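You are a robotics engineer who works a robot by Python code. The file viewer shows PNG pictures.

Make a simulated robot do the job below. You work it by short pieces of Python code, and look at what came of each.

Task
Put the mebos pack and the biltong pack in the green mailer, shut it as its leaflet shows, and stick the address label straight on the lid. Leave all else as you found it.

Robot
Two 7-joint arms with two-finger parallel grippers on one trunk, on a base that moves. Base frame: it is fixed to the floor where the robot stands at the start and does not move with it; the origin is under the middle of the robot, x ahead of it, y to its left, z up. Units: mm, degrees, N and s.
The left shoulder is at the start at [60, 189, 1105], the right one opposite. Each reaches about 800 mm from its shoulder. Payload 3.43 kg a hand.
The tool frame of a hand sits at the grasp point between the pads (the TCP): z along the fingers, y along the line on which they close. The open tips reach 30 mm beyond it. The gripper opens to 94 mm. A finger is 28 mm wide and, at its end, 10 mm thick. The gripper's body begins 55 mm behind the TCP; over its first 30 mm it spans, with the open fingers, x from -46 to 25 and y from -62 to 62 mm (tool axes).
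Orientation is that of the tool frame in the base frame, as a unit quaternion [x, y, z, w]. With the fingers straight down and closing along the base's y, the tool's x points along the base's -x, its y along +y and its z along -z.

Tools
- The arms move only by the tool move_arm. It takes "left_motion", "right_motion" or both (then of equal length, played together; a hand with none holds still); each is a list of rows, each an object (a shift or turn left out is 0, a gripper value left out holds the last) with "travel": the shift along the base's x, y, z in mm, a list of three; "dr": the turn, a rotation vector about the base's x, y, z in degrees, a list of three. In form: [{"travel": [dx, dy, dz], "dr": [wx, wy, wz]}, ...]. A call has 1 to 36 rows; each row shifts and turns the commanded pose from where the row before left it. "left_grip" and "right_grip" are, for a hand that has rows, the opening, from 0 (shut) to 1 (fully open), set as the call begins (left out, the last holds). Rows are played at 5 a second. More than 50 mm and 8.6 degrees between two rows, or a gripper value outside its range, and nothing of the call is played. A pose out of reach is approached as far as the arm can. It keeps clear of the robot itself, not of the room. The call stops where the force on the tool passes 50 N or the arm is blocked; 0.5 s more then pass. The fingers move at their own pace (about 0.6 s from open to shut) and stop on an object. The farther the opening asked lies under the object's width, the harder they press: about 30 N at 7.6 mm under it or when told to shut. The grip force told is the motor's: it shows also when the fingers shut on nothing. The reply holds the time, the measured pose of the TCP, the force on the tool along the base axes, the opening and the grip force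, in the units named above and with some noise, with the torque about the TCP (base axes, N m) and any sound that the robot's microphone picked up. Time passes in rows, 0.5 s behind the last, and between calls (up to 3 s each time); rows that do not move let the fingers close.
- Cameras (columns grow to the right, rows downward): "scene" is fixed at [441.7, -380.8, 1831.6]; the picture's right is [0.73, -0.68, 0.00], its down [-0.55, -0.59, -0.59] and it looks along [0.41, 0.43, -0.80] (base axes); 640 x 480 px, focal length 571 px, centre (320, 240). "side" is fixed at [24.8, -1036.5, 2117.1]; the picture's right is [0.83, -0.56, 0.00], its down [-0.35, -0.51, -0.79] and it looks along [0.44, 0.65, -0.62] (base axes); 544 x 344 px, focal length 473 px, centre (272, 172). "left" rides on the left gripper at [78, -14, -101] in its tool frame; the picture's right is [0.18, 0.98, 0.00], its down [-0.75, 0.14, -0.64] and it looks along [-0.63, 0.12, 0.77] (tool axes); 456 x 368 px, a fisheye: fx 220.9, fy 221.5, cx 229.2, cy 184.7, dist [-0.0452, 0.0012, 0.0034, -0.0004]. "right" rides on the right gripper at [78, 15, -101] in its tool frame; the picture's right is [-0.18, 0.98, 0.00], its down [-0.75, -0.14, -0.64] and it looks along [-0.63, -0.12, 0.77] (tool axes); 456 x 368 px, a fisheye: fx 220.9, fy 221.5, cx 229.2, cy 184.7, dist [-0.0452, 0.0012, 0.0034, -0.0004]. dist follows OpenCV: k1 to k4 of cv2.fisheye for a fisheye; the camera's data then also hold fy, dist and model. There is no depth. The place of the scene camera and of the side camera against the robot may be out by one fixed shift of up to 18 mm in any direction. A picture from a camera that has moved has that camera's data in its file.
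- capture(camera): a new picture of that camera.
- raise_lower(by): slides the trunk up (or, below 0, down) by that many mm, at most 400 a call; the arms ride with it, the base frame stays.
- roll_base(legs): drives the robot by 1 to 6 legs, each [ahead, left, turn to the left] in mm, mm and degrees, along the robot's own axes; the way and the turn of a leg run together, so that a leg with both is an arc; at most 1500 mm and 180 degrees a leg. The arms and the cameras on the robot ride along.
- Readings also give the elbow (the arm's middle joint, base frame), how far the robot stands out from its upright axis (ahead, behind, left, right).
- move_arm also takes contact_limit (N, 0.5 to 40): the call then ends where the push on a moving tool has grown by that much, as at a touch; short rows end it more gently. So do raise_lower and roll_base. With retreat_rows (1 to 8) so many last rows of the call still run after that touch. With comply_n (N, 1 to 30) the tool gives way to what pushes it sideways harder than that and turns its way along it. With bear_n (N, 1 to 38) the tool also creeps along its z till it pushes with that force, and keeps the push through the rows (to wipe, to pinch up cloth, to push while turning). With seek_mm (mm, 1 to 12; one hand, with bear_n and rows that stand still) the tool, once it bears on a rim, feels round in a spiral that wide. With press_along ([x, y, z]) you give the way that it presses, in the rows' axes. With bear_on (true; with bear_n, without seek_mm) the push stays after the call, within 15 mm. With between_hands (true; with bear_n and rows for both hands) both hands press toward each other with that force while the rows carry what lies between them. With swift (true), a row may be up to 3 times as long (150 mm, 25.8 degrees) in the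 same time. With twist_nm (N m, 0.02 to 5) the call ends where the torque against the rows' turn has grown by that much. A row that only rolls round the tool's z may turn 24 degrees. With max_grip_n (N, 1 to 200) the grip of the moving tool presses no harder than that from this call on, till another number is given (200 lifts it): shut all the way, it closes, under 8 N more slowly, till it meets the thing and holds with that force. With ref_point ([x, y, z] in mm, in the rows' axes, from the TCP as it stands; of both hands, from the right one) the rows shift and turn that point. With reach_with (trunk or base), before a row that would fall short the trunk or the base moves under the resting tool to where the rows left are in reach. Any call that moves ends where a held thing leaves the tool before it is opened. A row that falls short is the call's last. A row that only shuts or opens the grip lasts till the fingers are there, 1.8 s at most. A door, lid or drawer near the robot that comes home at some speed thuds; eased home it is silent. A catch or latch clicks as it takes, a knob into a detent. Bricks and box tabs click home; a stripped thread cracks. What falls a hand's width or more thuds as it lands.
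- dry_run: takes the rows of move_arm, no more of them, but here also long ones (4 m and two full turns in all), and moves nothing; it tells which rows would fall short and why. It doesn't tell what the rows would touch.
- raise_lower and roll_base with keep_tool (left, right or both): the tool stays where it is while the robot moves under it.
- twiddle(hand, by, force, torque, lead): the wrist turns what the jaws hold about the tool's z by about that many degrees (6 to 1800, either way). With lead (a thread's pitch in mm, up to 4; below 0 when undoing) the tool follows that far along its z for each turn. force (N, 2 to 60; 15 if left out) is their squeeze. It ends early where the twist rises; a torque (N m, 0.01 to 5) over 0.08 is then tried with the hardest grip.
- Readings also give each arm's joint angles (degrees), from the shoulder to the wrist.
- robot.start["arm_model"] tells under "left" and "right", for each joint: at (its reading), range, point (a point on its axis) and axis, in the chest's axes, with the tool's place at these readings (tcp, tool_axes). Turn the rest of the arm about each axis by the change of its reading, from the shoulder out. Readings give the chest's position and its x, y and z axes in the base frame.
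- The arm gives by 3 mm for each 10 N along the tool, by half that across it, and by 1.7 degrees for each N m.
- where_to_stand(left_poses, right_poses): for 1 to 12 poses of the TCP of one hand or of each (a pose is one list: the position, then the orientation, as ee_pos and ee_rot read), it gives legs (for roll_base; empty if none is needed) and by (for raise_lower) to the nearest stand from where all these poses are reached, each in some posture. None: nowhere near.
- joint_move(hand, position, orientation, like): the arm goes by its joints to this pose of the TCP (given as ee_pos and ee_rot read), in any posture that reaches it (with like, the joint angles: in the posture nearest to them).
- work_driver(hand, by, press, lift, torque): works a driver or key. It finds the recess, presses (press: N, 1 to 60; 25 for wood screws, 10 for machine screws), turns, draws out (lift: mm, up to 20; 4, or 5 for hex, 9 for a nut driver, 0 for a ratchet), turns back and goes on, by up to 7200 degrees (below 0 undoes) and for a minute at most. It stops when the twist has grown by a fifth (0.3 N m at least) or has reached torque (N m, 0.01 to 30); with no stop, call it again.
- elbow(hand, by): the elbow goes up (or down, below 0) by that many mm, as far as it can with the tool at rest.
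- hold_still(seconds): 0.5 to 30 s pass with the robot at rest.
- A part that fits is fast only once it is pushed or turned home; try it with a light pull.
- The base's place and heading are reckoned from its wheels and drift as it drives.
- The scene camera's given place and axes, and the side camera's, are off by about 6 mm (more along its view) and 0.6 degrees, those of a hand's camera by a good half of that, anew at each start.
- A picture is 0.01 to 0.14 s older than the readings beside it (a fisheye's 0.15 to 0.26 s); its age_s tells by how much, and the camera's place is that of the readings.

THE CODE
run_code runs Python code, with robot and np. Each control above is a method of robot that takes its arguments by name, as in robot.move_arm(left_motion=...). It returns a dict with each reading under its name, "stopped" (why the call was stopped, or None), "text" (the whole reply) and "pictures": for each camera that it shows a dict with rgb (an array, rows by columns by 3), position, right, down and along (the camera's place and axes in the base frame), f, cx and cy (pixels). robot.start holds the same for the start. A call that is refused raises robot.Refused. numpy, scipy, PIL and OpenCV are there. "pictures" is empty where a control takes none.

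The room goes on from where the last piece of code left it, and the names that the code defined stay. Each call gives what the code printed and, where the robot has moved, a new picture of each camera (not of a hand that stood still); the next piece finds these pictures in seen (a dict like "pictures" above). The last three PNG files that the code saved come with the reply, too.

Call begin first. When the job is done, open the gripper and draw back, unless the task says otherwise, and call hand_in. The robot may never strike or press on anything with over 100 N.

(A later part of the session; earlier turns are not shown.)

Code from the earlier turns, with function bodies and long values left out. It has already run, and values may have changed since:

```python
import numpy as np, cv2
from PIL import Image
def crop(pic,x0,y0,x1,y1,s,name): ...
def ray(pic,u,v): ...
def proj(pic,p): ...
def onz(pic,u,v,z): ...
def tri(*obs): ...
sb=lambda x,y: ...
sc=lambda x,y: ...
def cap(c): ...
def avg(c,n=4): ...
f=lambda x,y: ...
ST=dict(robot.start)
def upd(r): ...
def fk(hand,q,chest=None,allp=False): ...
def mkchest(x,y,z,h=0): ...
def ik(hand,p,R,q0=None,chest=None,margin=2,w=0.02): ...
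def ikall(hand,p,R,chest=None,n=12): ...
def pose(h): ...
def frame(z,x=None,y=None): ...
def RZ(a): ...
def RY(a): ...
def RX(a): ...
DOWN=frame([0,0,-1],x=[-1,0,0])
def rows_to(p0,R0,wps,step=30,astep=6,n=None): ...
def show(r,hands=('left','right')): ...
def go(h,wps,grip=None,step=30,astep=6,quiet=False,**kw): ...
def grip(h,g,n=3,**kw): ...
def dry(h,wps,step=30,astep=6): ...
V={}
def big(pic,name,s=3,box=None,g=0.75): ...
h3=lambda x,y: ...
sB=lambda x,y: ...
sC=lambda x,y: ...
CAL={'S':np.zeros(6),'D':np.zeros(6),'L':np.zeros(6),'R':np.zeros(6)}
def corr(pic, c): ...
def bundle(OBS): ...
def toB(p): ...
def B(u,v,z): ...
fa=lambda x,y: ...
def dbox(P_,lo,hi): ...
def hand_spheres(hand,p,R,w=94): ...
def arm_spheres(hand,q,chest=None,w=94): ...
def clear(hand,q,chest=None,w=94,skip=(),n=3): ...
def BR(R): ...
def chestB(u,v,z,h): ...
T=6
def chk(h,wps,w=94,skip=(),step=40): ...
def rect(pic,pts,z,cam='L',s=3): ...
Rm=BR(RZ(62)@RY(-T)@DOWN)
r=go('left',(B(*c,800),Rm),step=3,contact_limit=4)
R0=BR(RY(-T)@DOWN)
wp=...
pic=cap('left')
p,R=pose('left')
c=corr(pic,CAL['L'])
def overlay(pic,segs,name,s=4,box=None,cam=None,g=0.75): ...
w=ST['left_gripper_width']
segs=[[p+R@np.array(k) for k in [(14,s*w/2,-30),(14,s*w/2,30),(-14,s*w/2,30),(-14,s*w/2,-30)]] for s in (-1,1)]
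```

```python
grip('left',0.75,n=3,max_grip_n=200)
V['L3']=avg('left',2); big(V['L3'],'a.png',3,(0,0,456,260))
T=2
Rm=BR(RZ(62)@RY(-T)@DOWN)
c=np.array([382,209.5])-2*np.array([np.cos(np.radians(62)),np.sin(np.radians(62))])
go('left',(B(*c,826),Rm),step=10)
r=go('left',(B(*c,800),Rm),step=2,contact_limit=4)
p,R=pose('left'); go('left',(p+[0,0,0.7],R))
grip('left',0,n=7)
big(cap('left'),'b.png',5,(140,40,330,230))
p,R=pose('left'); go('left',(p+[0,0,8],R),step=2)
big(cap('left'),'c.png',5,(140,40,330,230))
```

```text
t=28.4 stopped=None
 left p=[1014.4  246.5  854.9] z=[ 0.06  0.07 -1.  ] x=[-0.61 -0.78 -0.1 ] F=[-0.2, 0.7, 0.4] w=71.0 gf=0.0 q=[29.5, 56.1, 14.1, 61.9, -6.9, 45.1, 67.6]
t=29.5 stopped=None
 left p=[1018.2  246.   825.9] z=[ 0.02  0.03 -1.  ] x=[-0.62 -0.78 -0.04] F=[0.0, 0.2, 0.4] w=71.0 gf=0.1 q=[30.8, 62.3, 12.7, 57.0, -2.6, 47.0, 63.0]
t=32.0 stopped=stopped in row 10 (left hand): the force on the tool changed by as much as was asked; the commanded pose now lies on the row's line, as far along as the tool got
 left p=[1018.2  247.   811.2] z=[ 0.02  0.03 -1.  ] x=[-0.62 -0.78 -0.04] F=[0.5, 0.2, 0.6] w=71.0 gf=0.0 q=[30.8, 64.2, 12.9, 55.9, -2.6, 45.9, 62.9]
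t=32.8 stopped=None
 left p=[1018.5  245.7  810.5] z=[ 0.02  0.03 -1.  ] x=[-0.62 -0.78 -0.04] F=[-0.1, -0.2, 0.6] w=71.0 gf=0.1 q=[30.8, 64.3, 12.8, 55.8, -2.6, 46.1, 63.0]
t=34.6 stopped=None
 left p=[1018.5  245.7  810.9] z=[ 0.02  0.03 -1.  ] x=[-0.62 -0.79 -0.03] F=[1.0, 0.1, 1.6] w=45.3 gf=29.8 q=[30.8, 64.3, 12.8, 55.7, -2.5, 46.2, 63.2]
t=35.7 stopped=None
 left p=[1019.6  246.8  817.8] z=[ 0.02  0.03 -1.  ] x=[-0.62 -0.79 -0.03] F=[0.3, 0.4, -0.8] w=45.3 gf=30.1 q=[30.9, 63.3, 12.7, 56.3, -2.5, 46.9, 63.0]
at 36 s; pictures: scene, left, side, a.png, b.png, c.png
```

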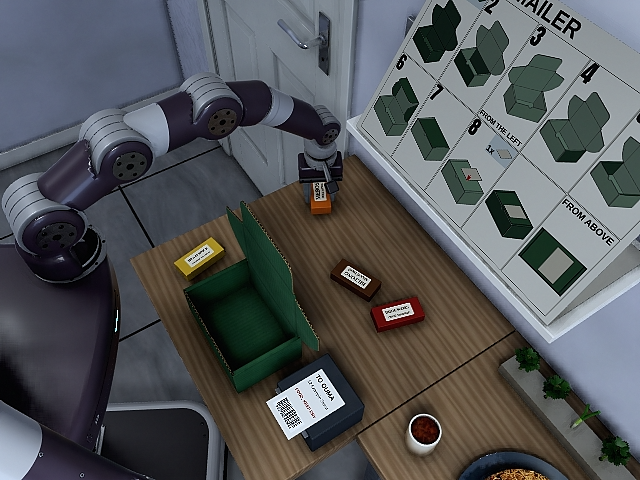

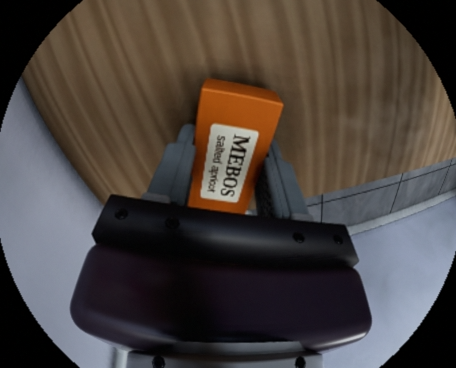

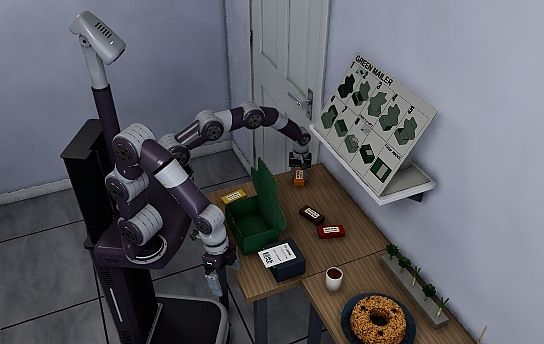

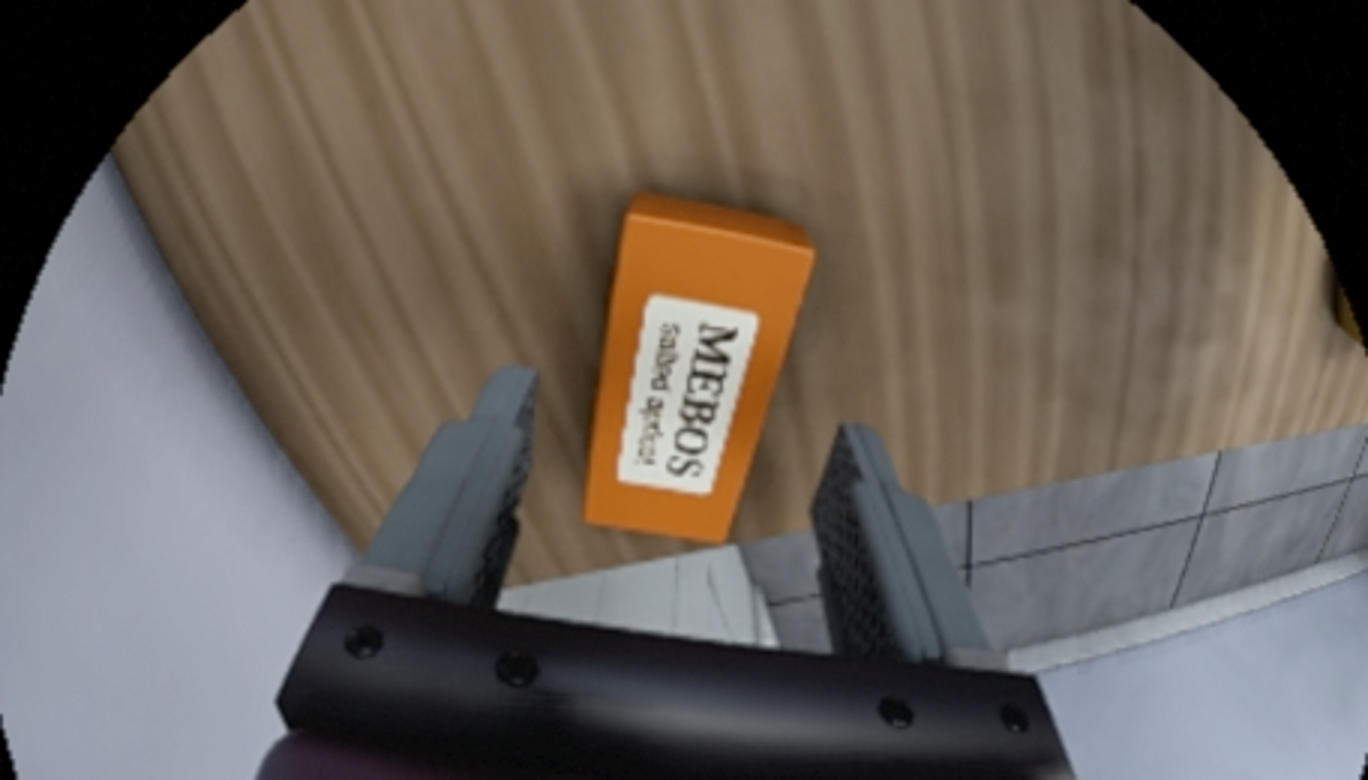

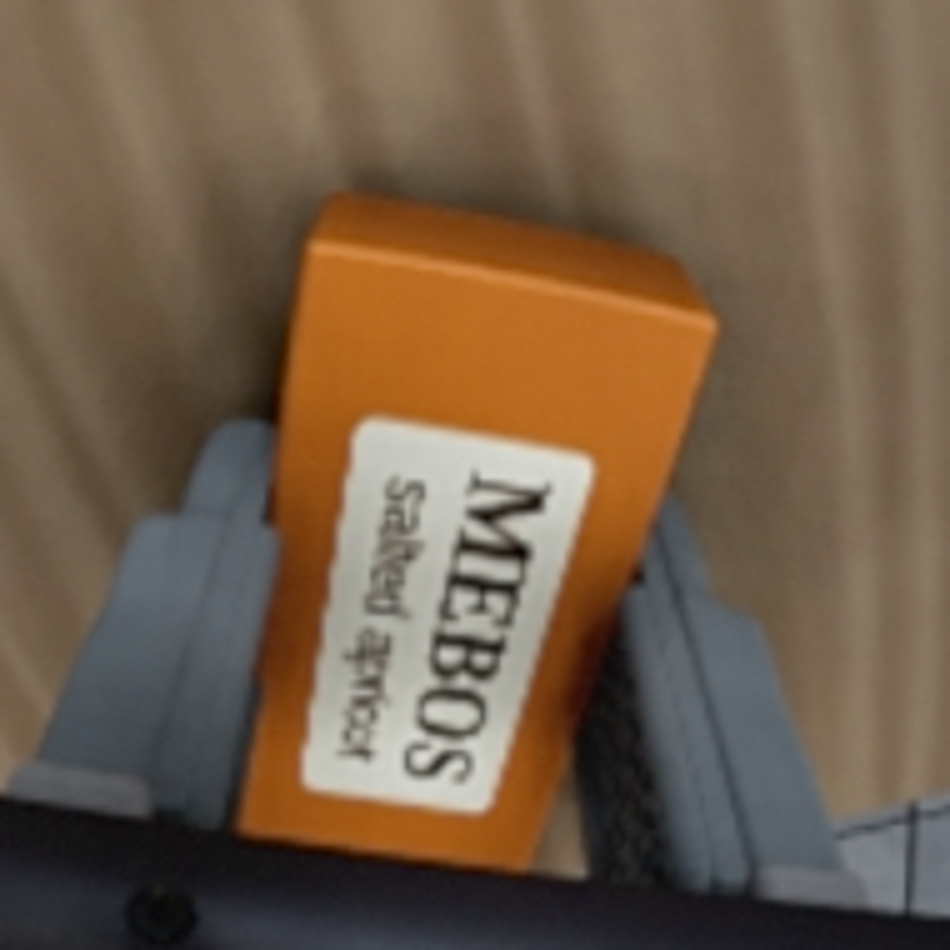

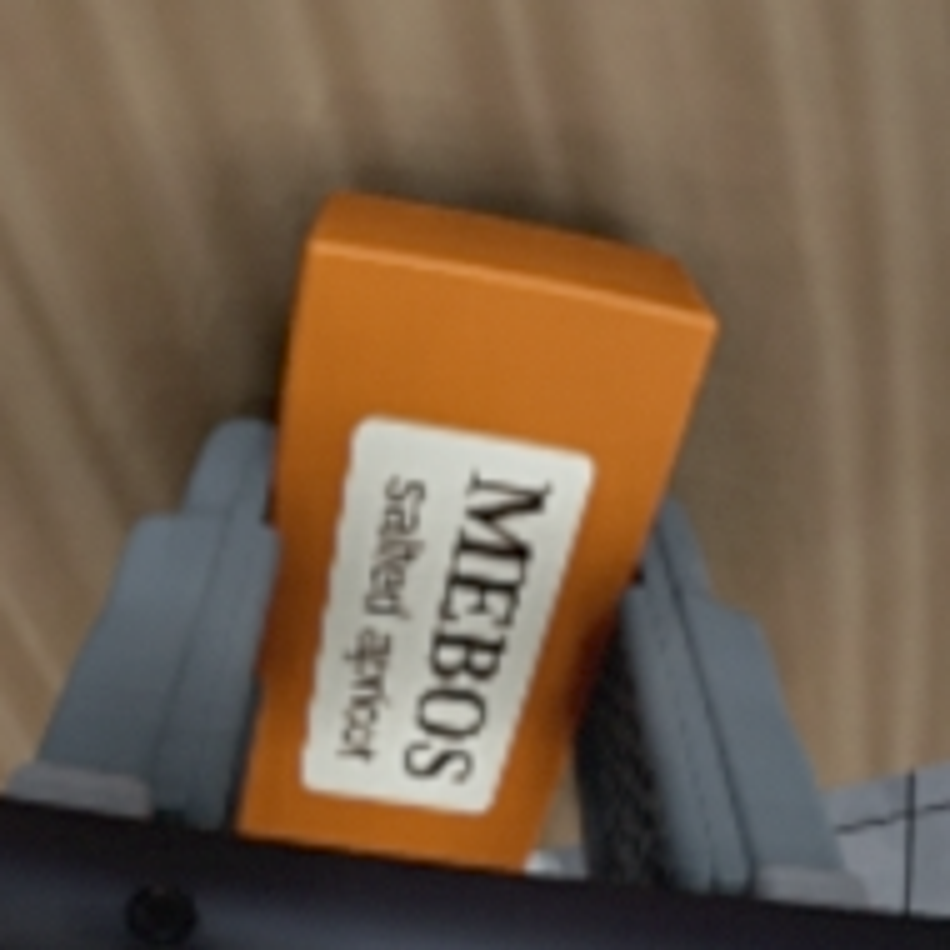

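```python
p,R=pose('left'); go('left',(p+[0,0,40],R),step=10)
R0=BR(RY(-T)@DOWN)
go('left',[(B(330,240,900),BR(RZ(40)@RY(-6)@DOWN)),(B(240,275,940),BR(RZ(10)@RY(-6)@DOWN))],step=20,astep=5)
for name,wp in {'a':[(B(110,275,940),R0),(B(50,220,940),R0),(B(50,26,940),R0),(B(80,26,815),R0)],
 'b':[(B(110,275,920),R0),(B(60,220,920),R0),(B(60,26,920),R0),(B(80,26,815),R0)],
 'c':[(B(130,275,920),BR(RZ(-40)@DOWN)),(B(60,220,920),BR(RZ(-40)@DOWN)),(B(60,100,920),BR(RZ(-30)@DOWN)),(B(60,26,920),R0),(B(80,26,815),R0)]}.items():
    print(name); chk('left',wp,50,skip=('table',)); dry('left',wp)
```

```text
t=37.0 stopped=None
 left p=[1017.6  246.3  859.3] z=[ 0.02  0.03 -1.  ] x=[-0.62 -0.79 -0.03] F=[0.1, -0.1, -0.2] w=45.3 gf=30.2 q=[31.0, 58.3, 12.1, 58.7, -2.4, 50.0, 62.8]
t=39.6 stopped=None
 left p=[894.1 337.7 939.7] z=[ 0.11 -0.   -0.99] x=[-0.99  0.01 -0.11] F=[0.1, -0.1, -0.4] w=45.3 gf=30.1 q=[42.1, 19.4, 25.3, 99.3, 0.9, 29.5, -2.8]
a
worst (11, 'dust', 'hand', array([ 80.,  26., 815.])) end q [ -6.7  20.2  47.3 105.8 -13.2   5.3  50. ]
every row is in reach
b
worst (10, 'dust', 'hand', array([ 80.,  26., 815.])) end q [ -6.7  19.9  47.7 105.5 -12.9   5.4  49.7]
every row is in reach
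c
worst (5, 'dust', 'hand', array([ 60., 140., 920.])) end q [ -6.7  20.   47.6 105.6 -13.    5.4  49.7]
every row is in reach
at 40 s; pictures: scene, left, side
```

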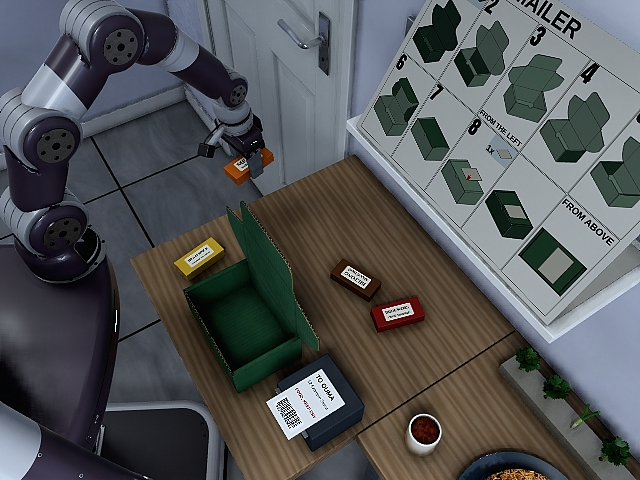

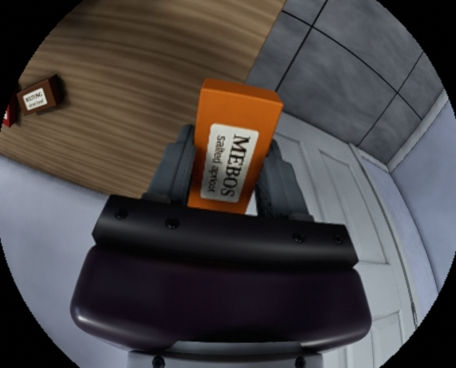

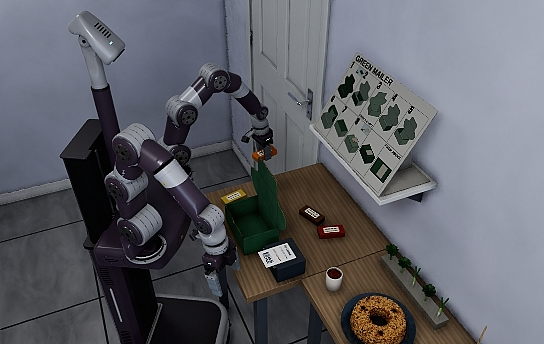

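```python
go('left',[(B(110,275,940),R0),(B(50,220,940),R0)],step=20,astep=5)
V['L4']=avg('left',2); big(V['L4'],'a.png',3,(0,0,456,260))
go('left',[(B(50,26,930),R0)],step=20,astep=5)
V['L5']=avg('left',2)
def boxsegs(du=0,dv=0,a=0,z1=861,z0=780):
    f=lambda u,v,z:B(*(RZ(a)@np.array([u,v,z])+[du,dv,0]))
    return [[f(0,102,z1),f(0,-102,z1),f(136.5,-102,z1),f(136.5,102,z1),f(0,102,z1)],[f(0,102,z1),f(0,102,z0),f(0,-102,z0),f(0,-102,z1)]]
overlay(V['L5'],boxsegs(),'b.png',3,(0,0,456,260),'L',0.6)
```

```text
t=43.0 stopped=None
 left p=[693.  317.5 941.2] z=[ 0.03 -0.   -1.  ] x=[-0.98  0.18 -0.03] F=[0.7, 0.3, -0.8] w=45.3 gf=29.5 q=[37.4, -8.8, 34.2, 135.8, 0.0, 17.1, -7.1]
t=45.6 stopped=None
 left p=[660.3 127.  929.1] z=[ 0.04 -0.01 -1.  ] x=[-0.98  0.18 -0.04] F=[0.7, -0.2, 0.0] w=45.3 gf=30.1 q=[-11.0, 0.8, 34.5, 123.0, -4.9, 19.9, 45.5]
at 46 s; pictures: scene, left, side, a.png, b.png
```

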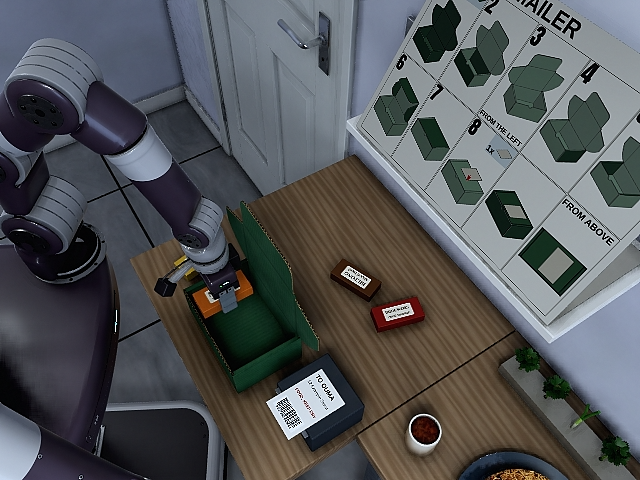

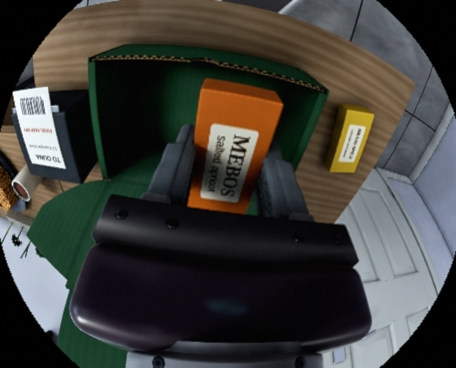

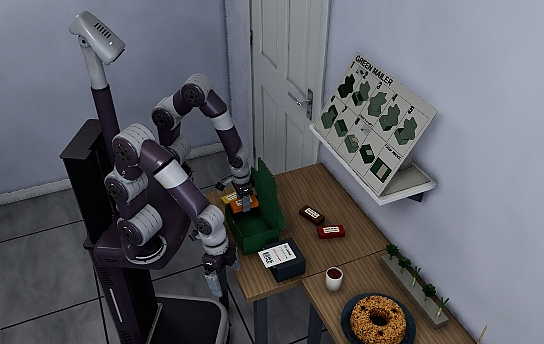

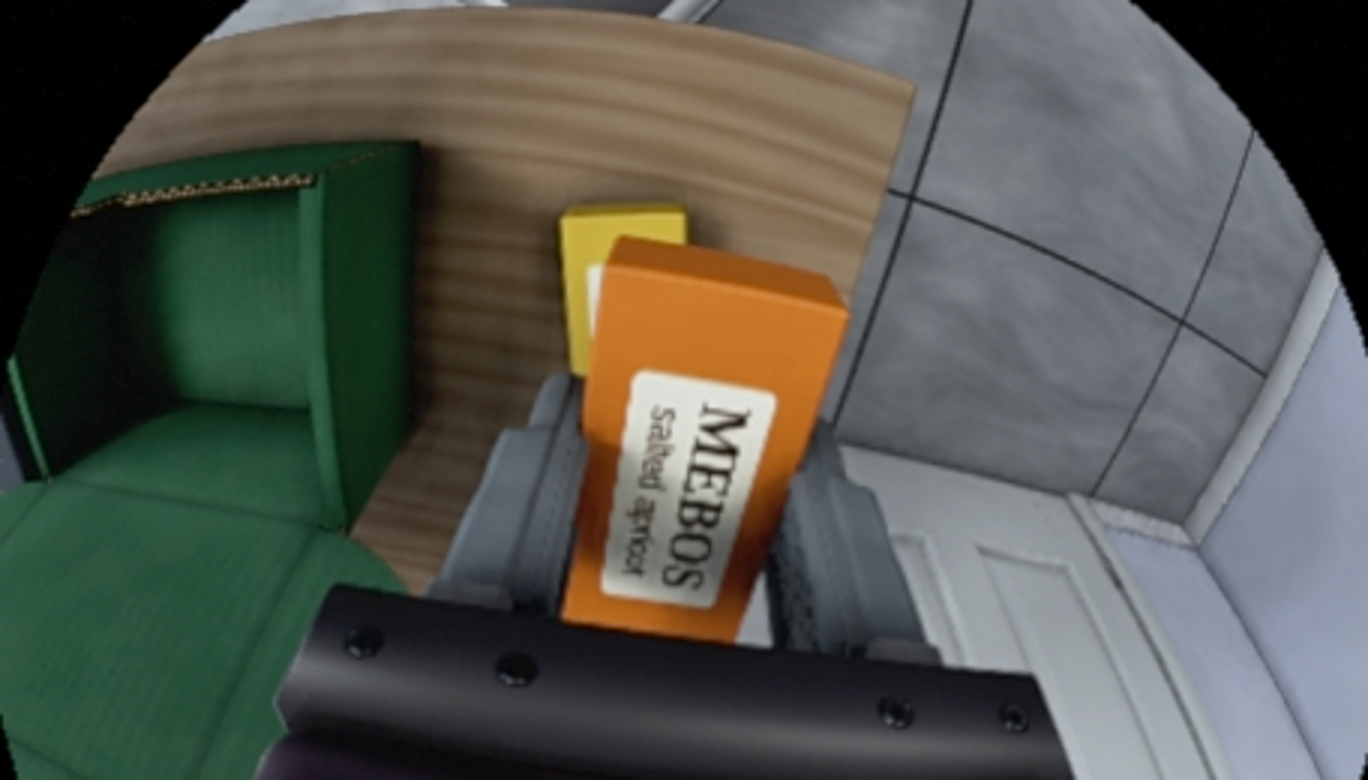

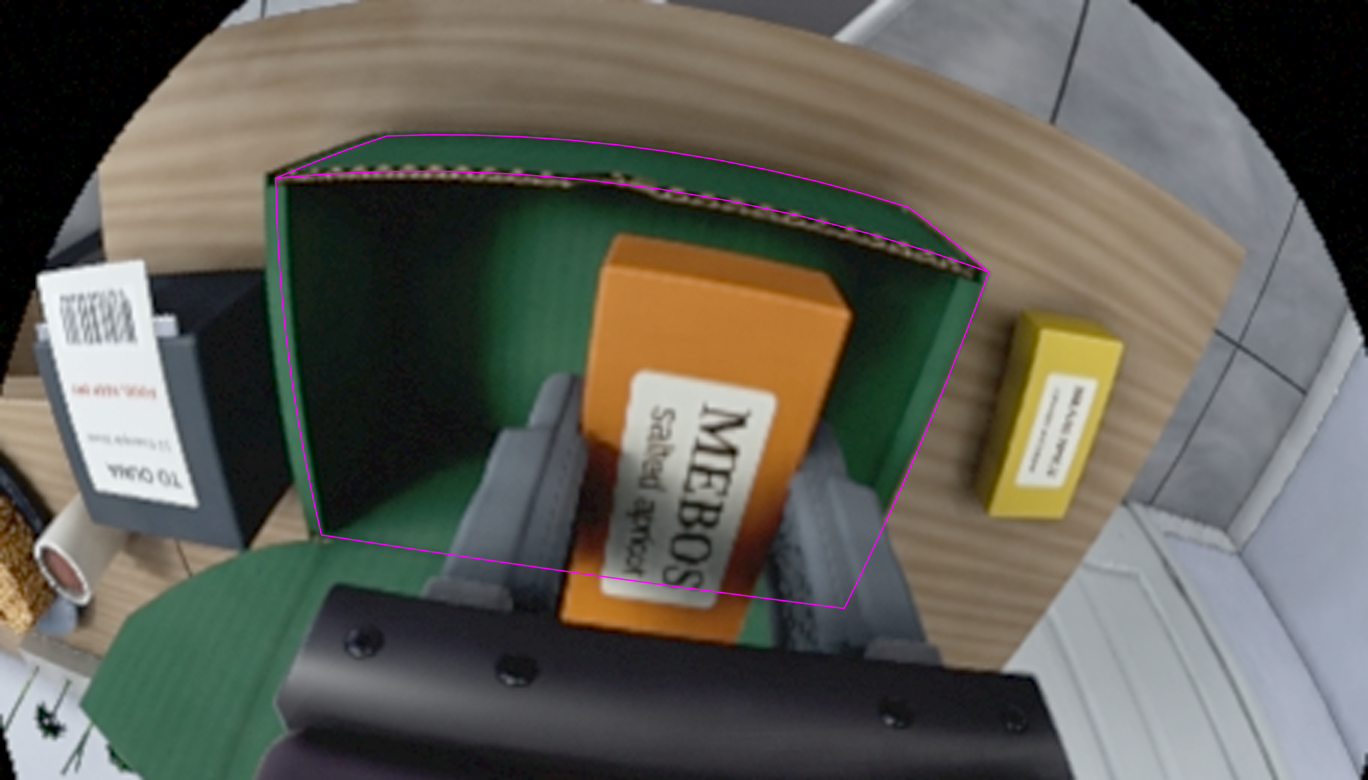

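```python
go('left',[(B(70,30,905),R0),(B(75,30,870),R0)],step=12)
go('left',[(B(76,30,830),R0)],step=8,contact_limit=4)
r=go('left',[(B(76,30,808),R0)],step=2,contact_limit=3)
big(cap('left'),'a.png',3,(0,0,456,260),0.6)
```

```text
t=47.3 stopped=None
 left p=[684.8 128.6 870.3] z=[ 0.03 -0.   -1.  ] x=[-0.98  0.18 -0.03] F=[-0.5, 1.0, -0.2] w=45.3 gf=29.8 q=[-6.3, 12.1, 39.7, 115.6, -5.2, 11.0, 41.6]
t=49.4 stopped=None
 left p=[687.9 125.4 829.2] z=[ 0.03 -0.   -1.  ] x=[-0.98  0.18 -0.03] F=[-0.3, -0.6, -0.6] w=45.3 gf=29.9 q=[-6.4, 18.0, 44.4, 110.1, -9.6, 5.9, 46.2]
t=52.0 stopped=stopped in row 10 (left hand): the force on the tool changed by as much as was asked; the commanded pose now lies on the row's line, as far along as the tool got
 left p=[685.4 126.7 814.9] z=[ 0.04 -0.01 -1.  ] x=[-0.98  0.18 -0.04] F=[0.4, 0.3, -0.9] w=45.3 gf=30.0 q=[-6.4, 18.0, 49.6, 106.3, -14.2, 4.2, 50.7]
at 52 s; pictures: scene, left, side, a.png
```

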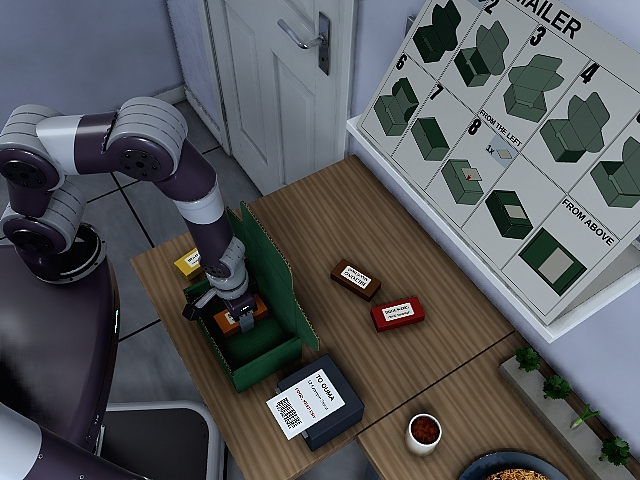

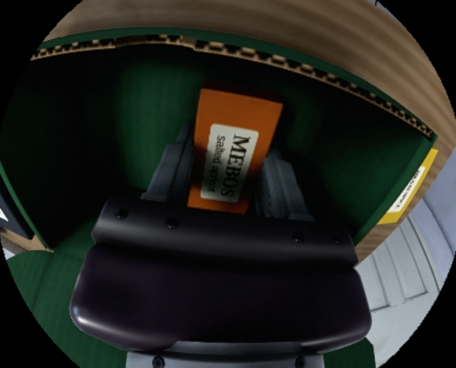

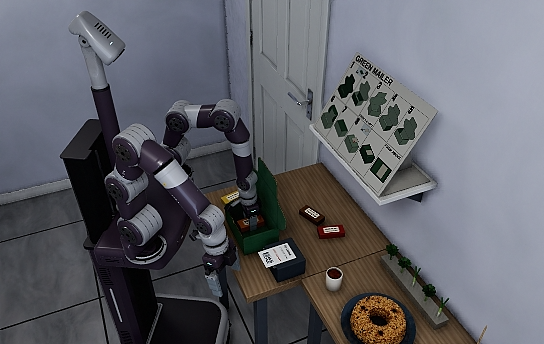

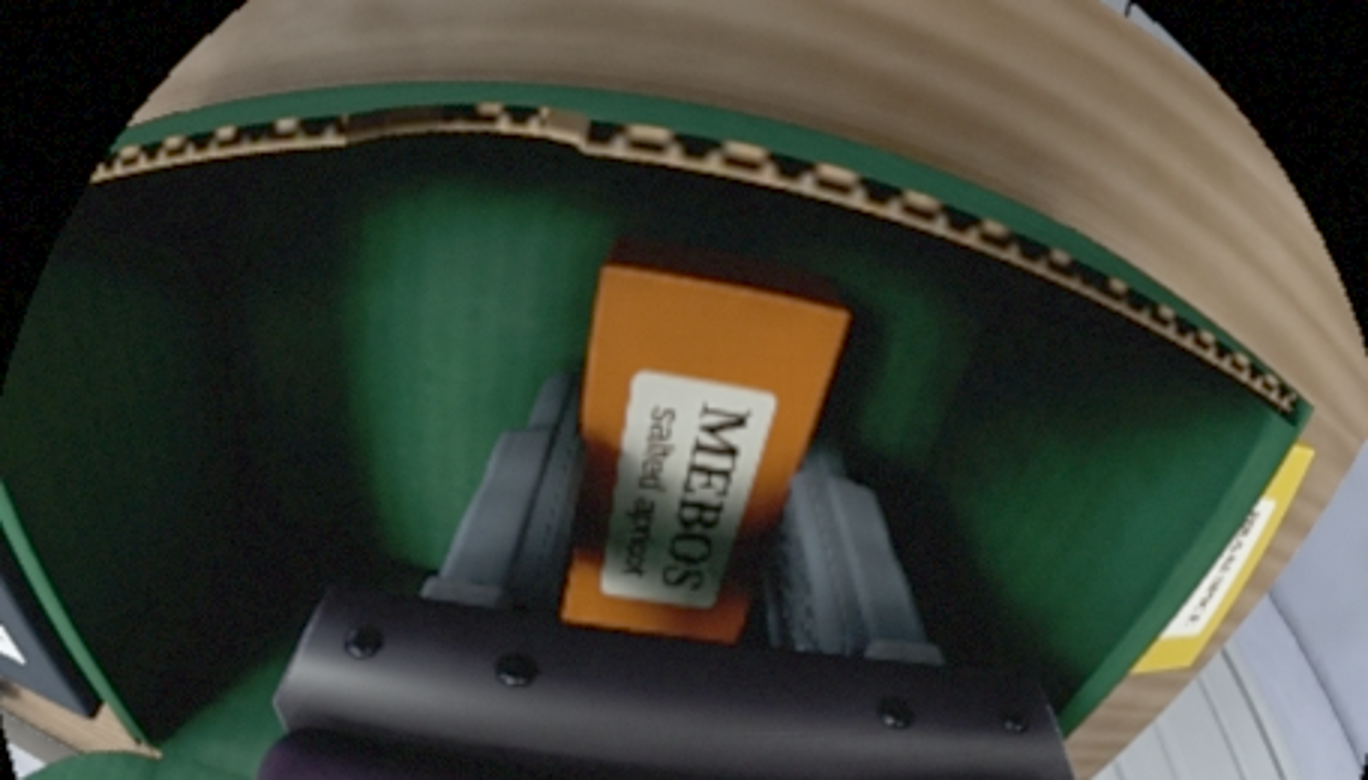

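```python
grip('left',0.62,n=3)
go('left',[(B(74,30,870),R0),(B(55,30,930),R0)],step=15)
V['L6']=avg('left',2); overlay(V['L6'],boxsegs(),'a.png',3,(0,0,456,260),'L',0.6)
go('left',[(B(50,220,940),R0),(B(110,275,940),R0),(B(250,260,920),BR(RZ(-20)@RY(-6)@DOWN))],step=30,astep=6)
Rb=BR(RZ(-69)@RY(-4)@DOWN)
wp=[(B(290,140,890),Rb),(B(305,10,865),Rb)]
chk('left',wp,70); dry('left',wp)
chk('left',wp+[(B(322,-24,850),Rb),(B(322,-24,811),Rb)],70,skip=('table',))
```

```text
t=52.8 stopped=None
 left p=[685.9 127.  814.5] z=[ 0.03 -0.01 -1.  ] x=[-0.98  0.18 -0.04] F=[-0.3, -0.5, -0.5] w=58.1 gf=0.0 q=[-6.3, 18.2, 49.5, 106.3, -14.1, 4.3, 50.5]
t=54.9 stopped=None
 left p=[666.5 130.2 929.9] z=[ 0.04 -0.   -1.  ] x=[-0.98  0.18 -0.04] F=[-1.0, 0.3, 0.1] w=58.1 gf=0.1 q=[-9.5, 1.1, 34.6, 122.4, -4.6, 20.5, 44.0]
t=58.8 stopped=None
 left p=[899.5 321.7 919.4] z=[ 0.08 -0.06 -1.  ] x=[-0.86  0.5  -0.1 ] F=[0.2, -0.1, -0.7] w=58.1 gf=0.1 q=[41.3, 23.3, 26.5, 95.5, 6.4, 29.9, -36.3]
worst (22, 'shelf', 'fore', array([301.,  42., 871.])) end q [  9.4  46.6  19.7  71.5   4.6  39.6 -51.8]
every row is in reach
worst (22, 'shelf', 'fore', array([301.,  42., 871.])) end q [  6.5  59.8  16.7  60.2   4.3  40.6 -48.6]
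at 59 s; pictures: scene, left, side, a.png
```

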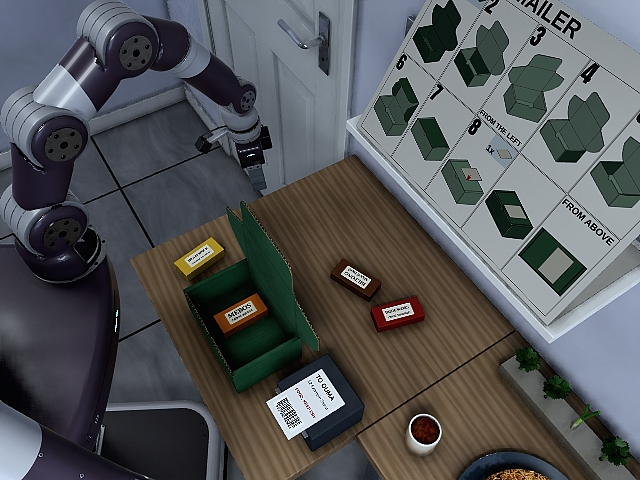

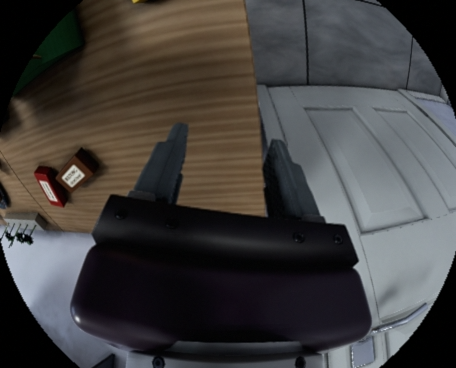

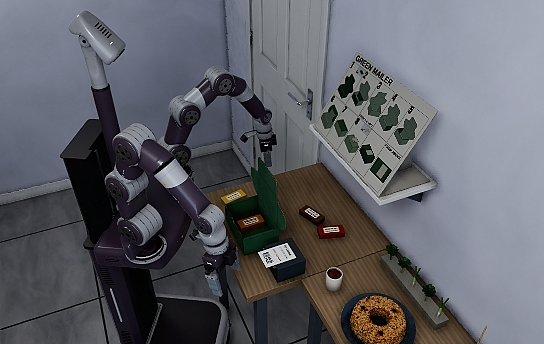

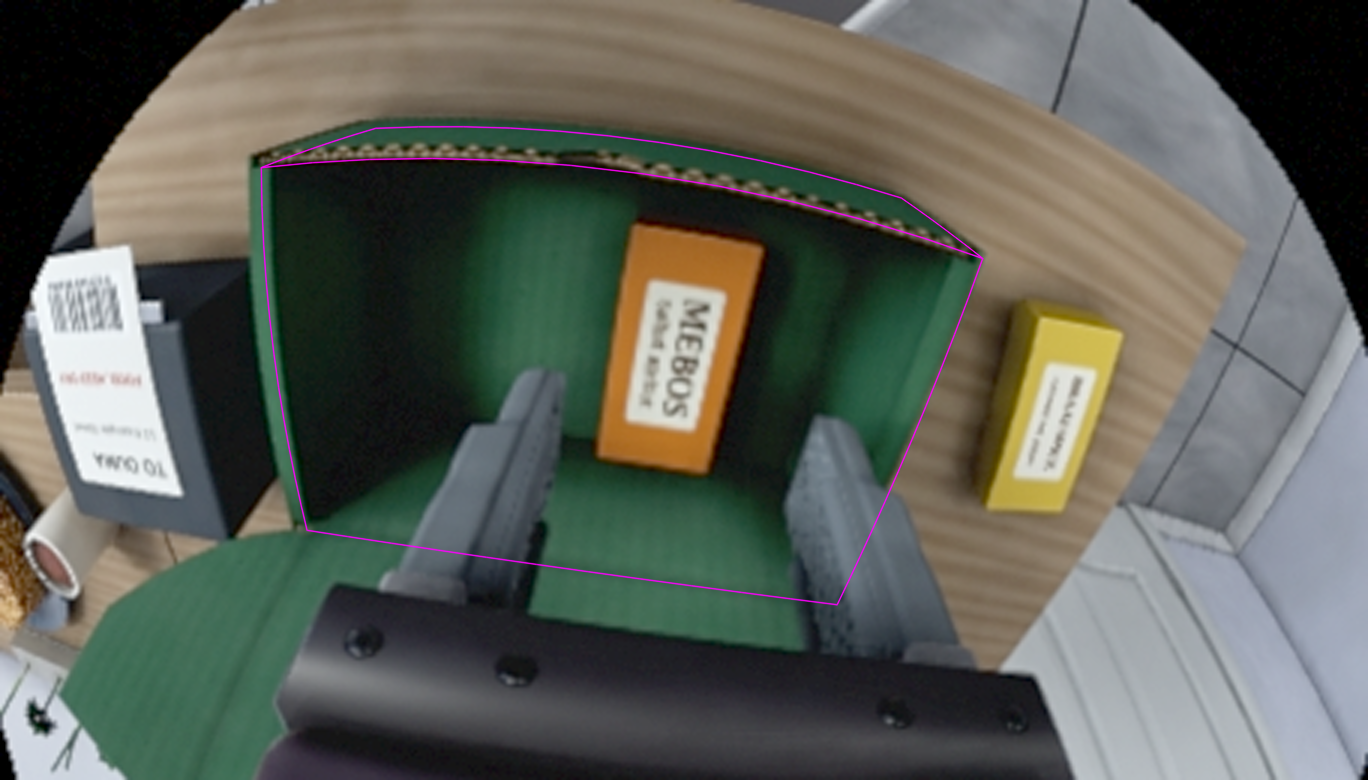

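```python
wp=[(B(285,170,860),Rb),(B(300,60,850),Rb)]
chk('left',wp,70,skip=('table',))
go('left',wp,grip=0.78,step=20,astep=5)
print(clear('left',ST['left_joint angles'],n=4))
V['L7']=avg('left',2); big(V['L7'],'a.png',3,(0,0,456,260))
crop(cap('side'),180,60,400,280,4,'b.png')
```

```text
worst (40, 'shelf', 'fore', array([300.,  60., 850.])) end q [ 15.   44.2  23.   75.6   5.6  35.  -58.4]
t=62.5 stopped=None
 left p=[910.9 116.4 850.4] z=[ 0.01 -0.07 -1.  ] x=[-0.18  0.98 -0.07] F=[0.5, 0.2, 0.6] w=72.9 gf=0.1 q=[15.2, 43.5, 23.6, 75.8, 5.8, 35.0, -58.8]
[(41, 'table', 'hand'), (42, 'shelf', 'fore'), (69, 'lid', 'fore'), (80, 'leaf', 'fore')]
at 62 s; pictures: scene, left, side, a.png, b.png
```

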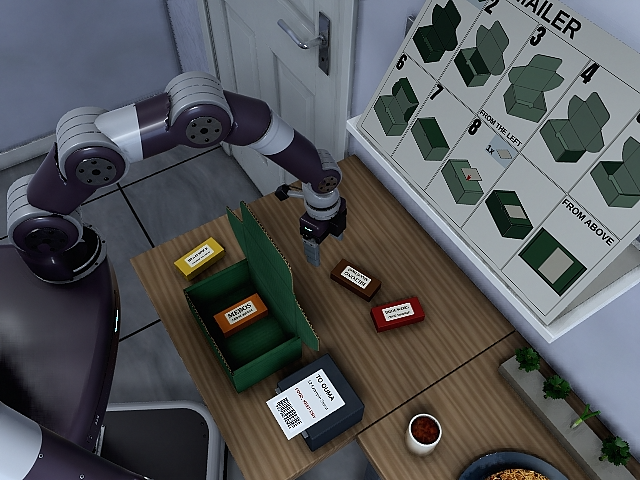

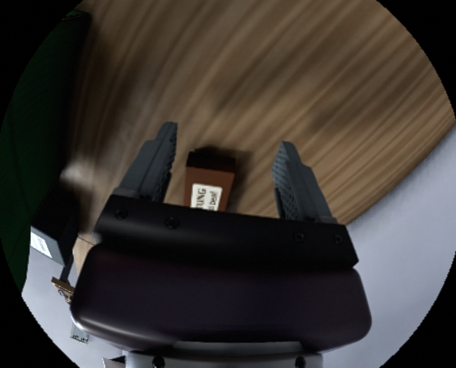

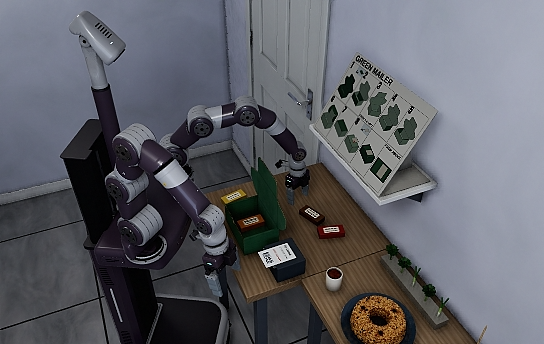

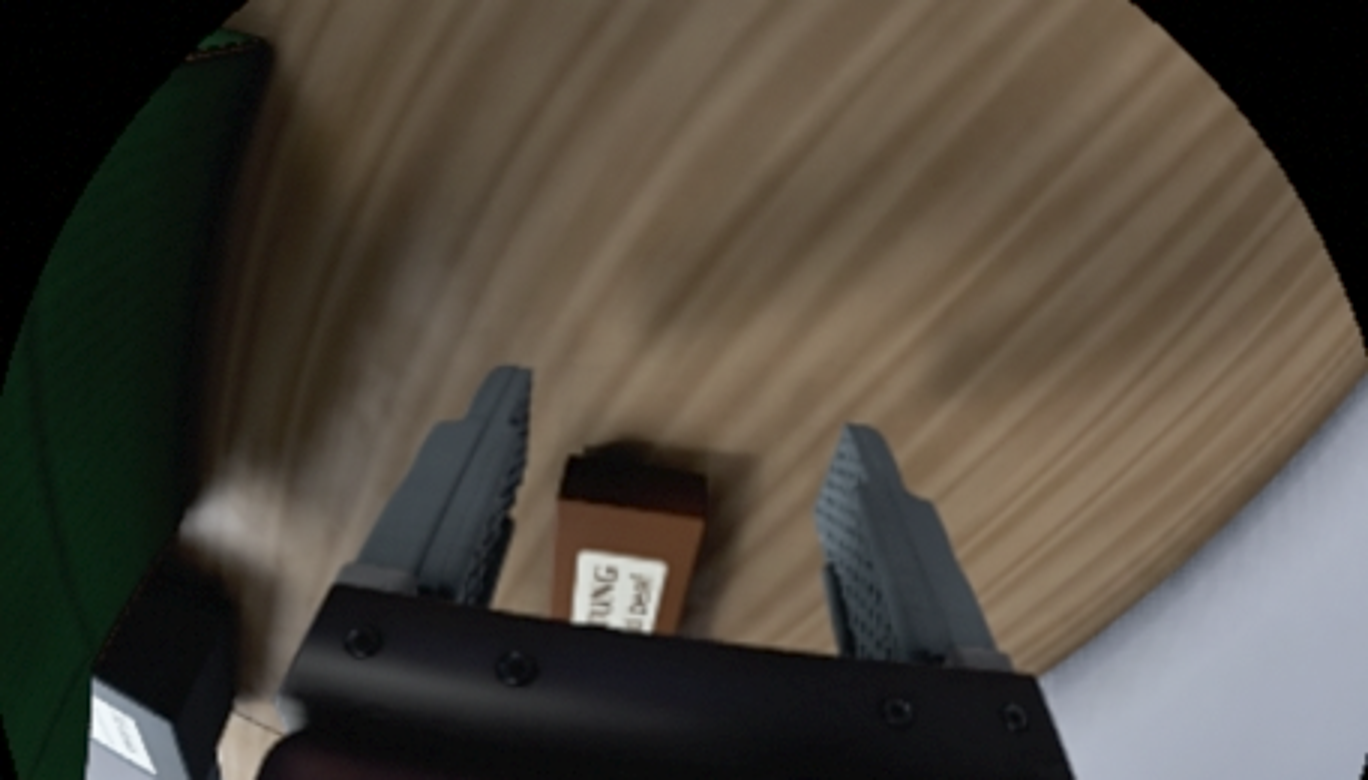

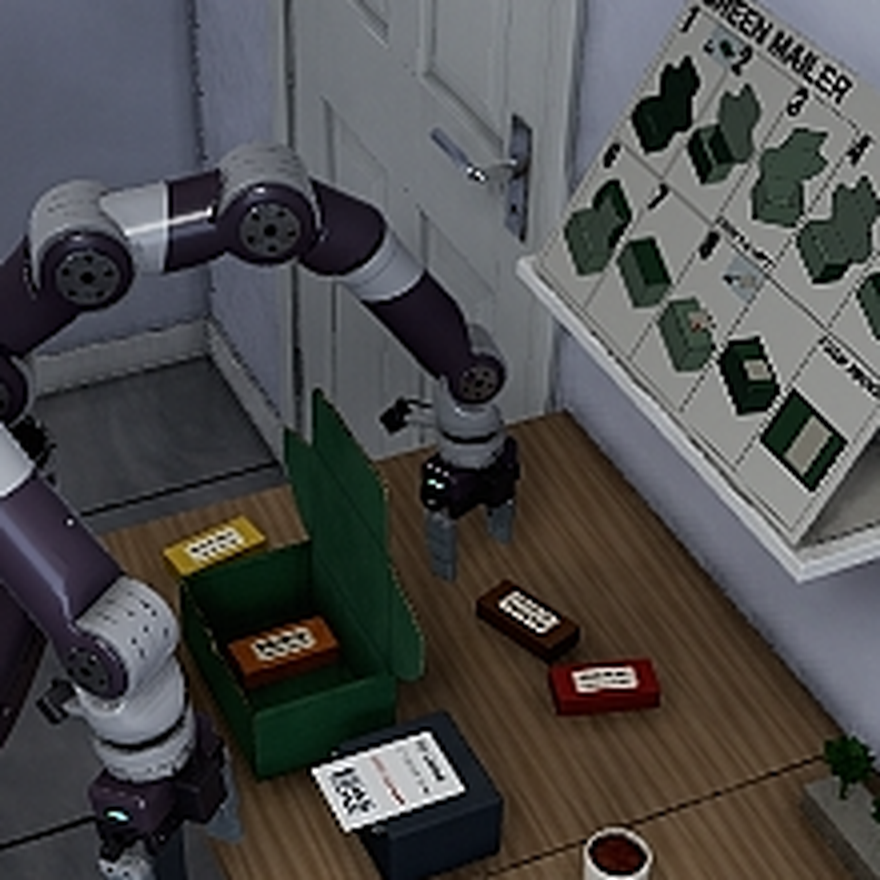

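```python
c=corr(V['L7'],CAL['L'])
for xy in [(559,498),(706,517)]: print(toB(onz(c,*h3(*xy),802)))
Rb=BR(RZ(-69)@RY(-2)@DOWN)
wp=[(B(320,-26,845),Rb)]
chk('left',wp,70,skip=('table',))
go('left',wp,step=15,astep=5)
print(clear('left',ST['left_joint angles'],n=4))
V['L8']=avg('left',2); big(V['L8'],'a.png',3,(0,0,456,260))
```

```text
[282.92  14.57 802.  ]
[322.56  30.85 802.  ]
worst (26, 'shelf', 'fore', array([320., -26., 845.])) end q [  5.8  56.1  15.9  61.1   2.   45.5 -46. ]
t=64.2 stopped=None
 left p=[917.5  27.3 844.6] z=[ 0.01 -0.03 -1.  ] x=[-0.18  0.98 -0.03] F=[0.2, -0.2, -0.3] w=72.9 gf=0.0 q=[5.7, 55.3, 16.5, 61.7, 1.6, 44.7, -45.7]
[(27, 'shelf', 'fore'), (36, 'table', 'hand'), (47, 'red', 'hand'), (59, 'lid', 'elb')]
at 64 s; pictures: scene, left, side, a.png
```

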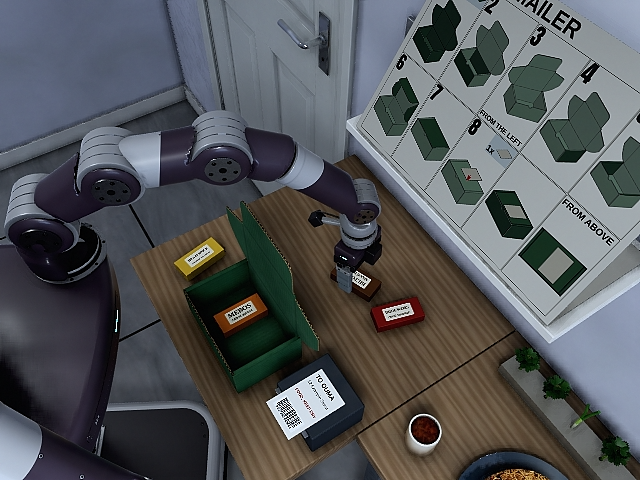

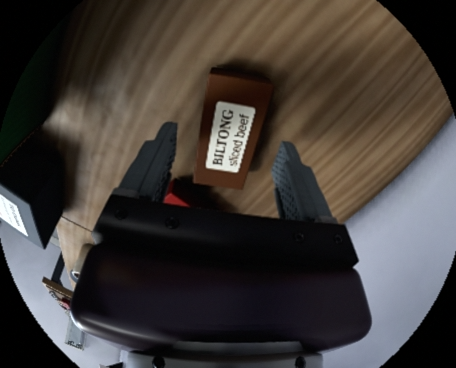

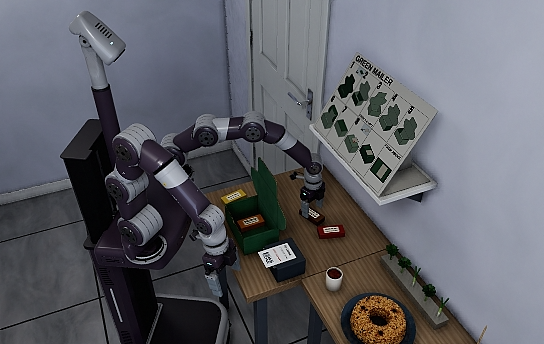

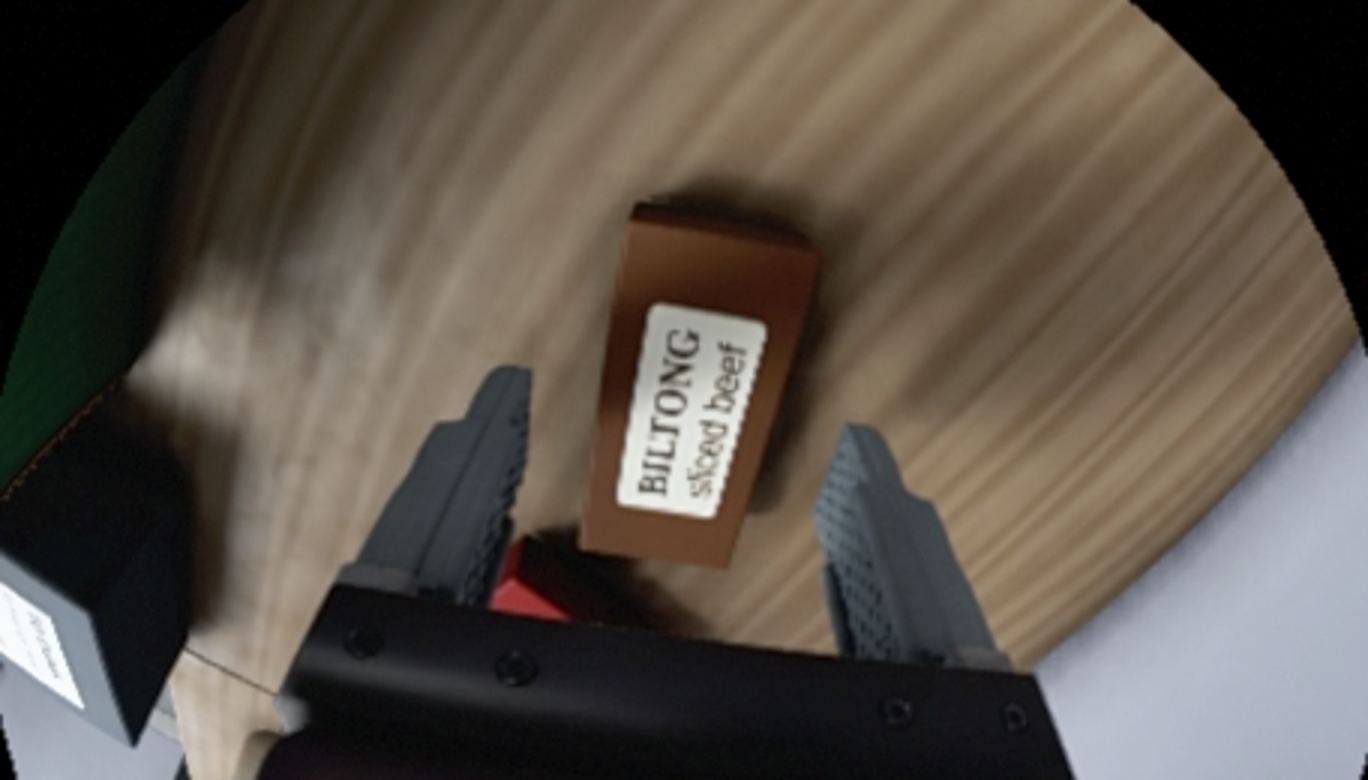

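```python
qb=rect(V['L8'],[(629,220),(820,256),(728,569),(579,549)],802)
cc=qb.mean(0)[:2]; a=np.degrees(np.arctan2(*((qb[2]+qb[3]-qb[0]-qb[1])[[1,0]]))); print(cc,a)
Rb=BR(RZ(a)@RY(-2)@DOWN)
c=cc-2*np.array([np.cos(np.radians(a)),np.sin(np.radians(a))])
go('left',[(B(*c,840),Rb),(B(*c,824),Rb)],step=8)
r=go('left',(B(*c,802),Rb),step=2,contact_limit=3)
print(clear('left',ST['left_joint angles'],n=4))
grip('left',0,n=7)
big(cap('left'),'b.png',4,(140,40,330,230))
p,R=pose('left'); go('left',(p+[0,0,10],R),step=2)
big(cap('left'),'c.png',4,(140,40,330,230))
```

```text
z 802 centre B [320.81 -26.25 802.  ] [(98.1, 109.9), (43.3, 21.0), (97.9, -69.0), (45.1, -158.7)]
[320.81 -26.25] -69.5358677734347
t=65.1 stopped=None
 left p=[916.1  31.2 823.2] z=[ 0.01 -0.04 -1.  ] x=[-0.17  0.98 -0.04] F=[-0.3, 0.3, -0.7] w=72.9 gf=0.0 q=[6.1, 57.7, 17.1, 60.7, 2.5, 42.9, -47.3]
t=67.6 stopped=stopped in row 10 (left hand): the force on the tool changed by as much as was asked; the commanded pose now lies on the row's line, as far along as the tool got
 left p=[916.1  29.5 811.2] z=[ 0.01 -0.03 -1.  ] x=[-0.17  0.98 -0.03] F=[0.0, 0.6, 1.4] w=72.9 gf=0.1 q=[5.9, 59.7, 17.1, 59.4, 1.8, 42.2, -46.6]
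[(2, 'table', 'hand'), (36, 'lid', 'elb'), (47, 'red', 'hand'), (47, 'shelf', 'fore')]
t=69.3 stopped=None
 left p=[915.9  29.8 811.2] z=[ 0.01 -0.03 -1.  ] x=[-0.17  0.98 -0.03] F=[-0.3, 0.2, 0.0] w=44.2 gf=29.9 q=[5.9, 59.7, 17.1, 59.4, 1.8, 42.3, -46.6]
t=70.7 stopped=None
 left p=[918.7  30.  820.6] z=[ 0.01 -0.03 -1.  ] x=[-0.17  0.98 -0.03] F=[0.3, -0.2, -0.3] w=44.2 gf=30.1 q=[5.9, 58.7, 16.9, 59.8, 1.7, 43.2, -46.5]
at 71 s; pictures: scene, left, side, b.png, c.png
```

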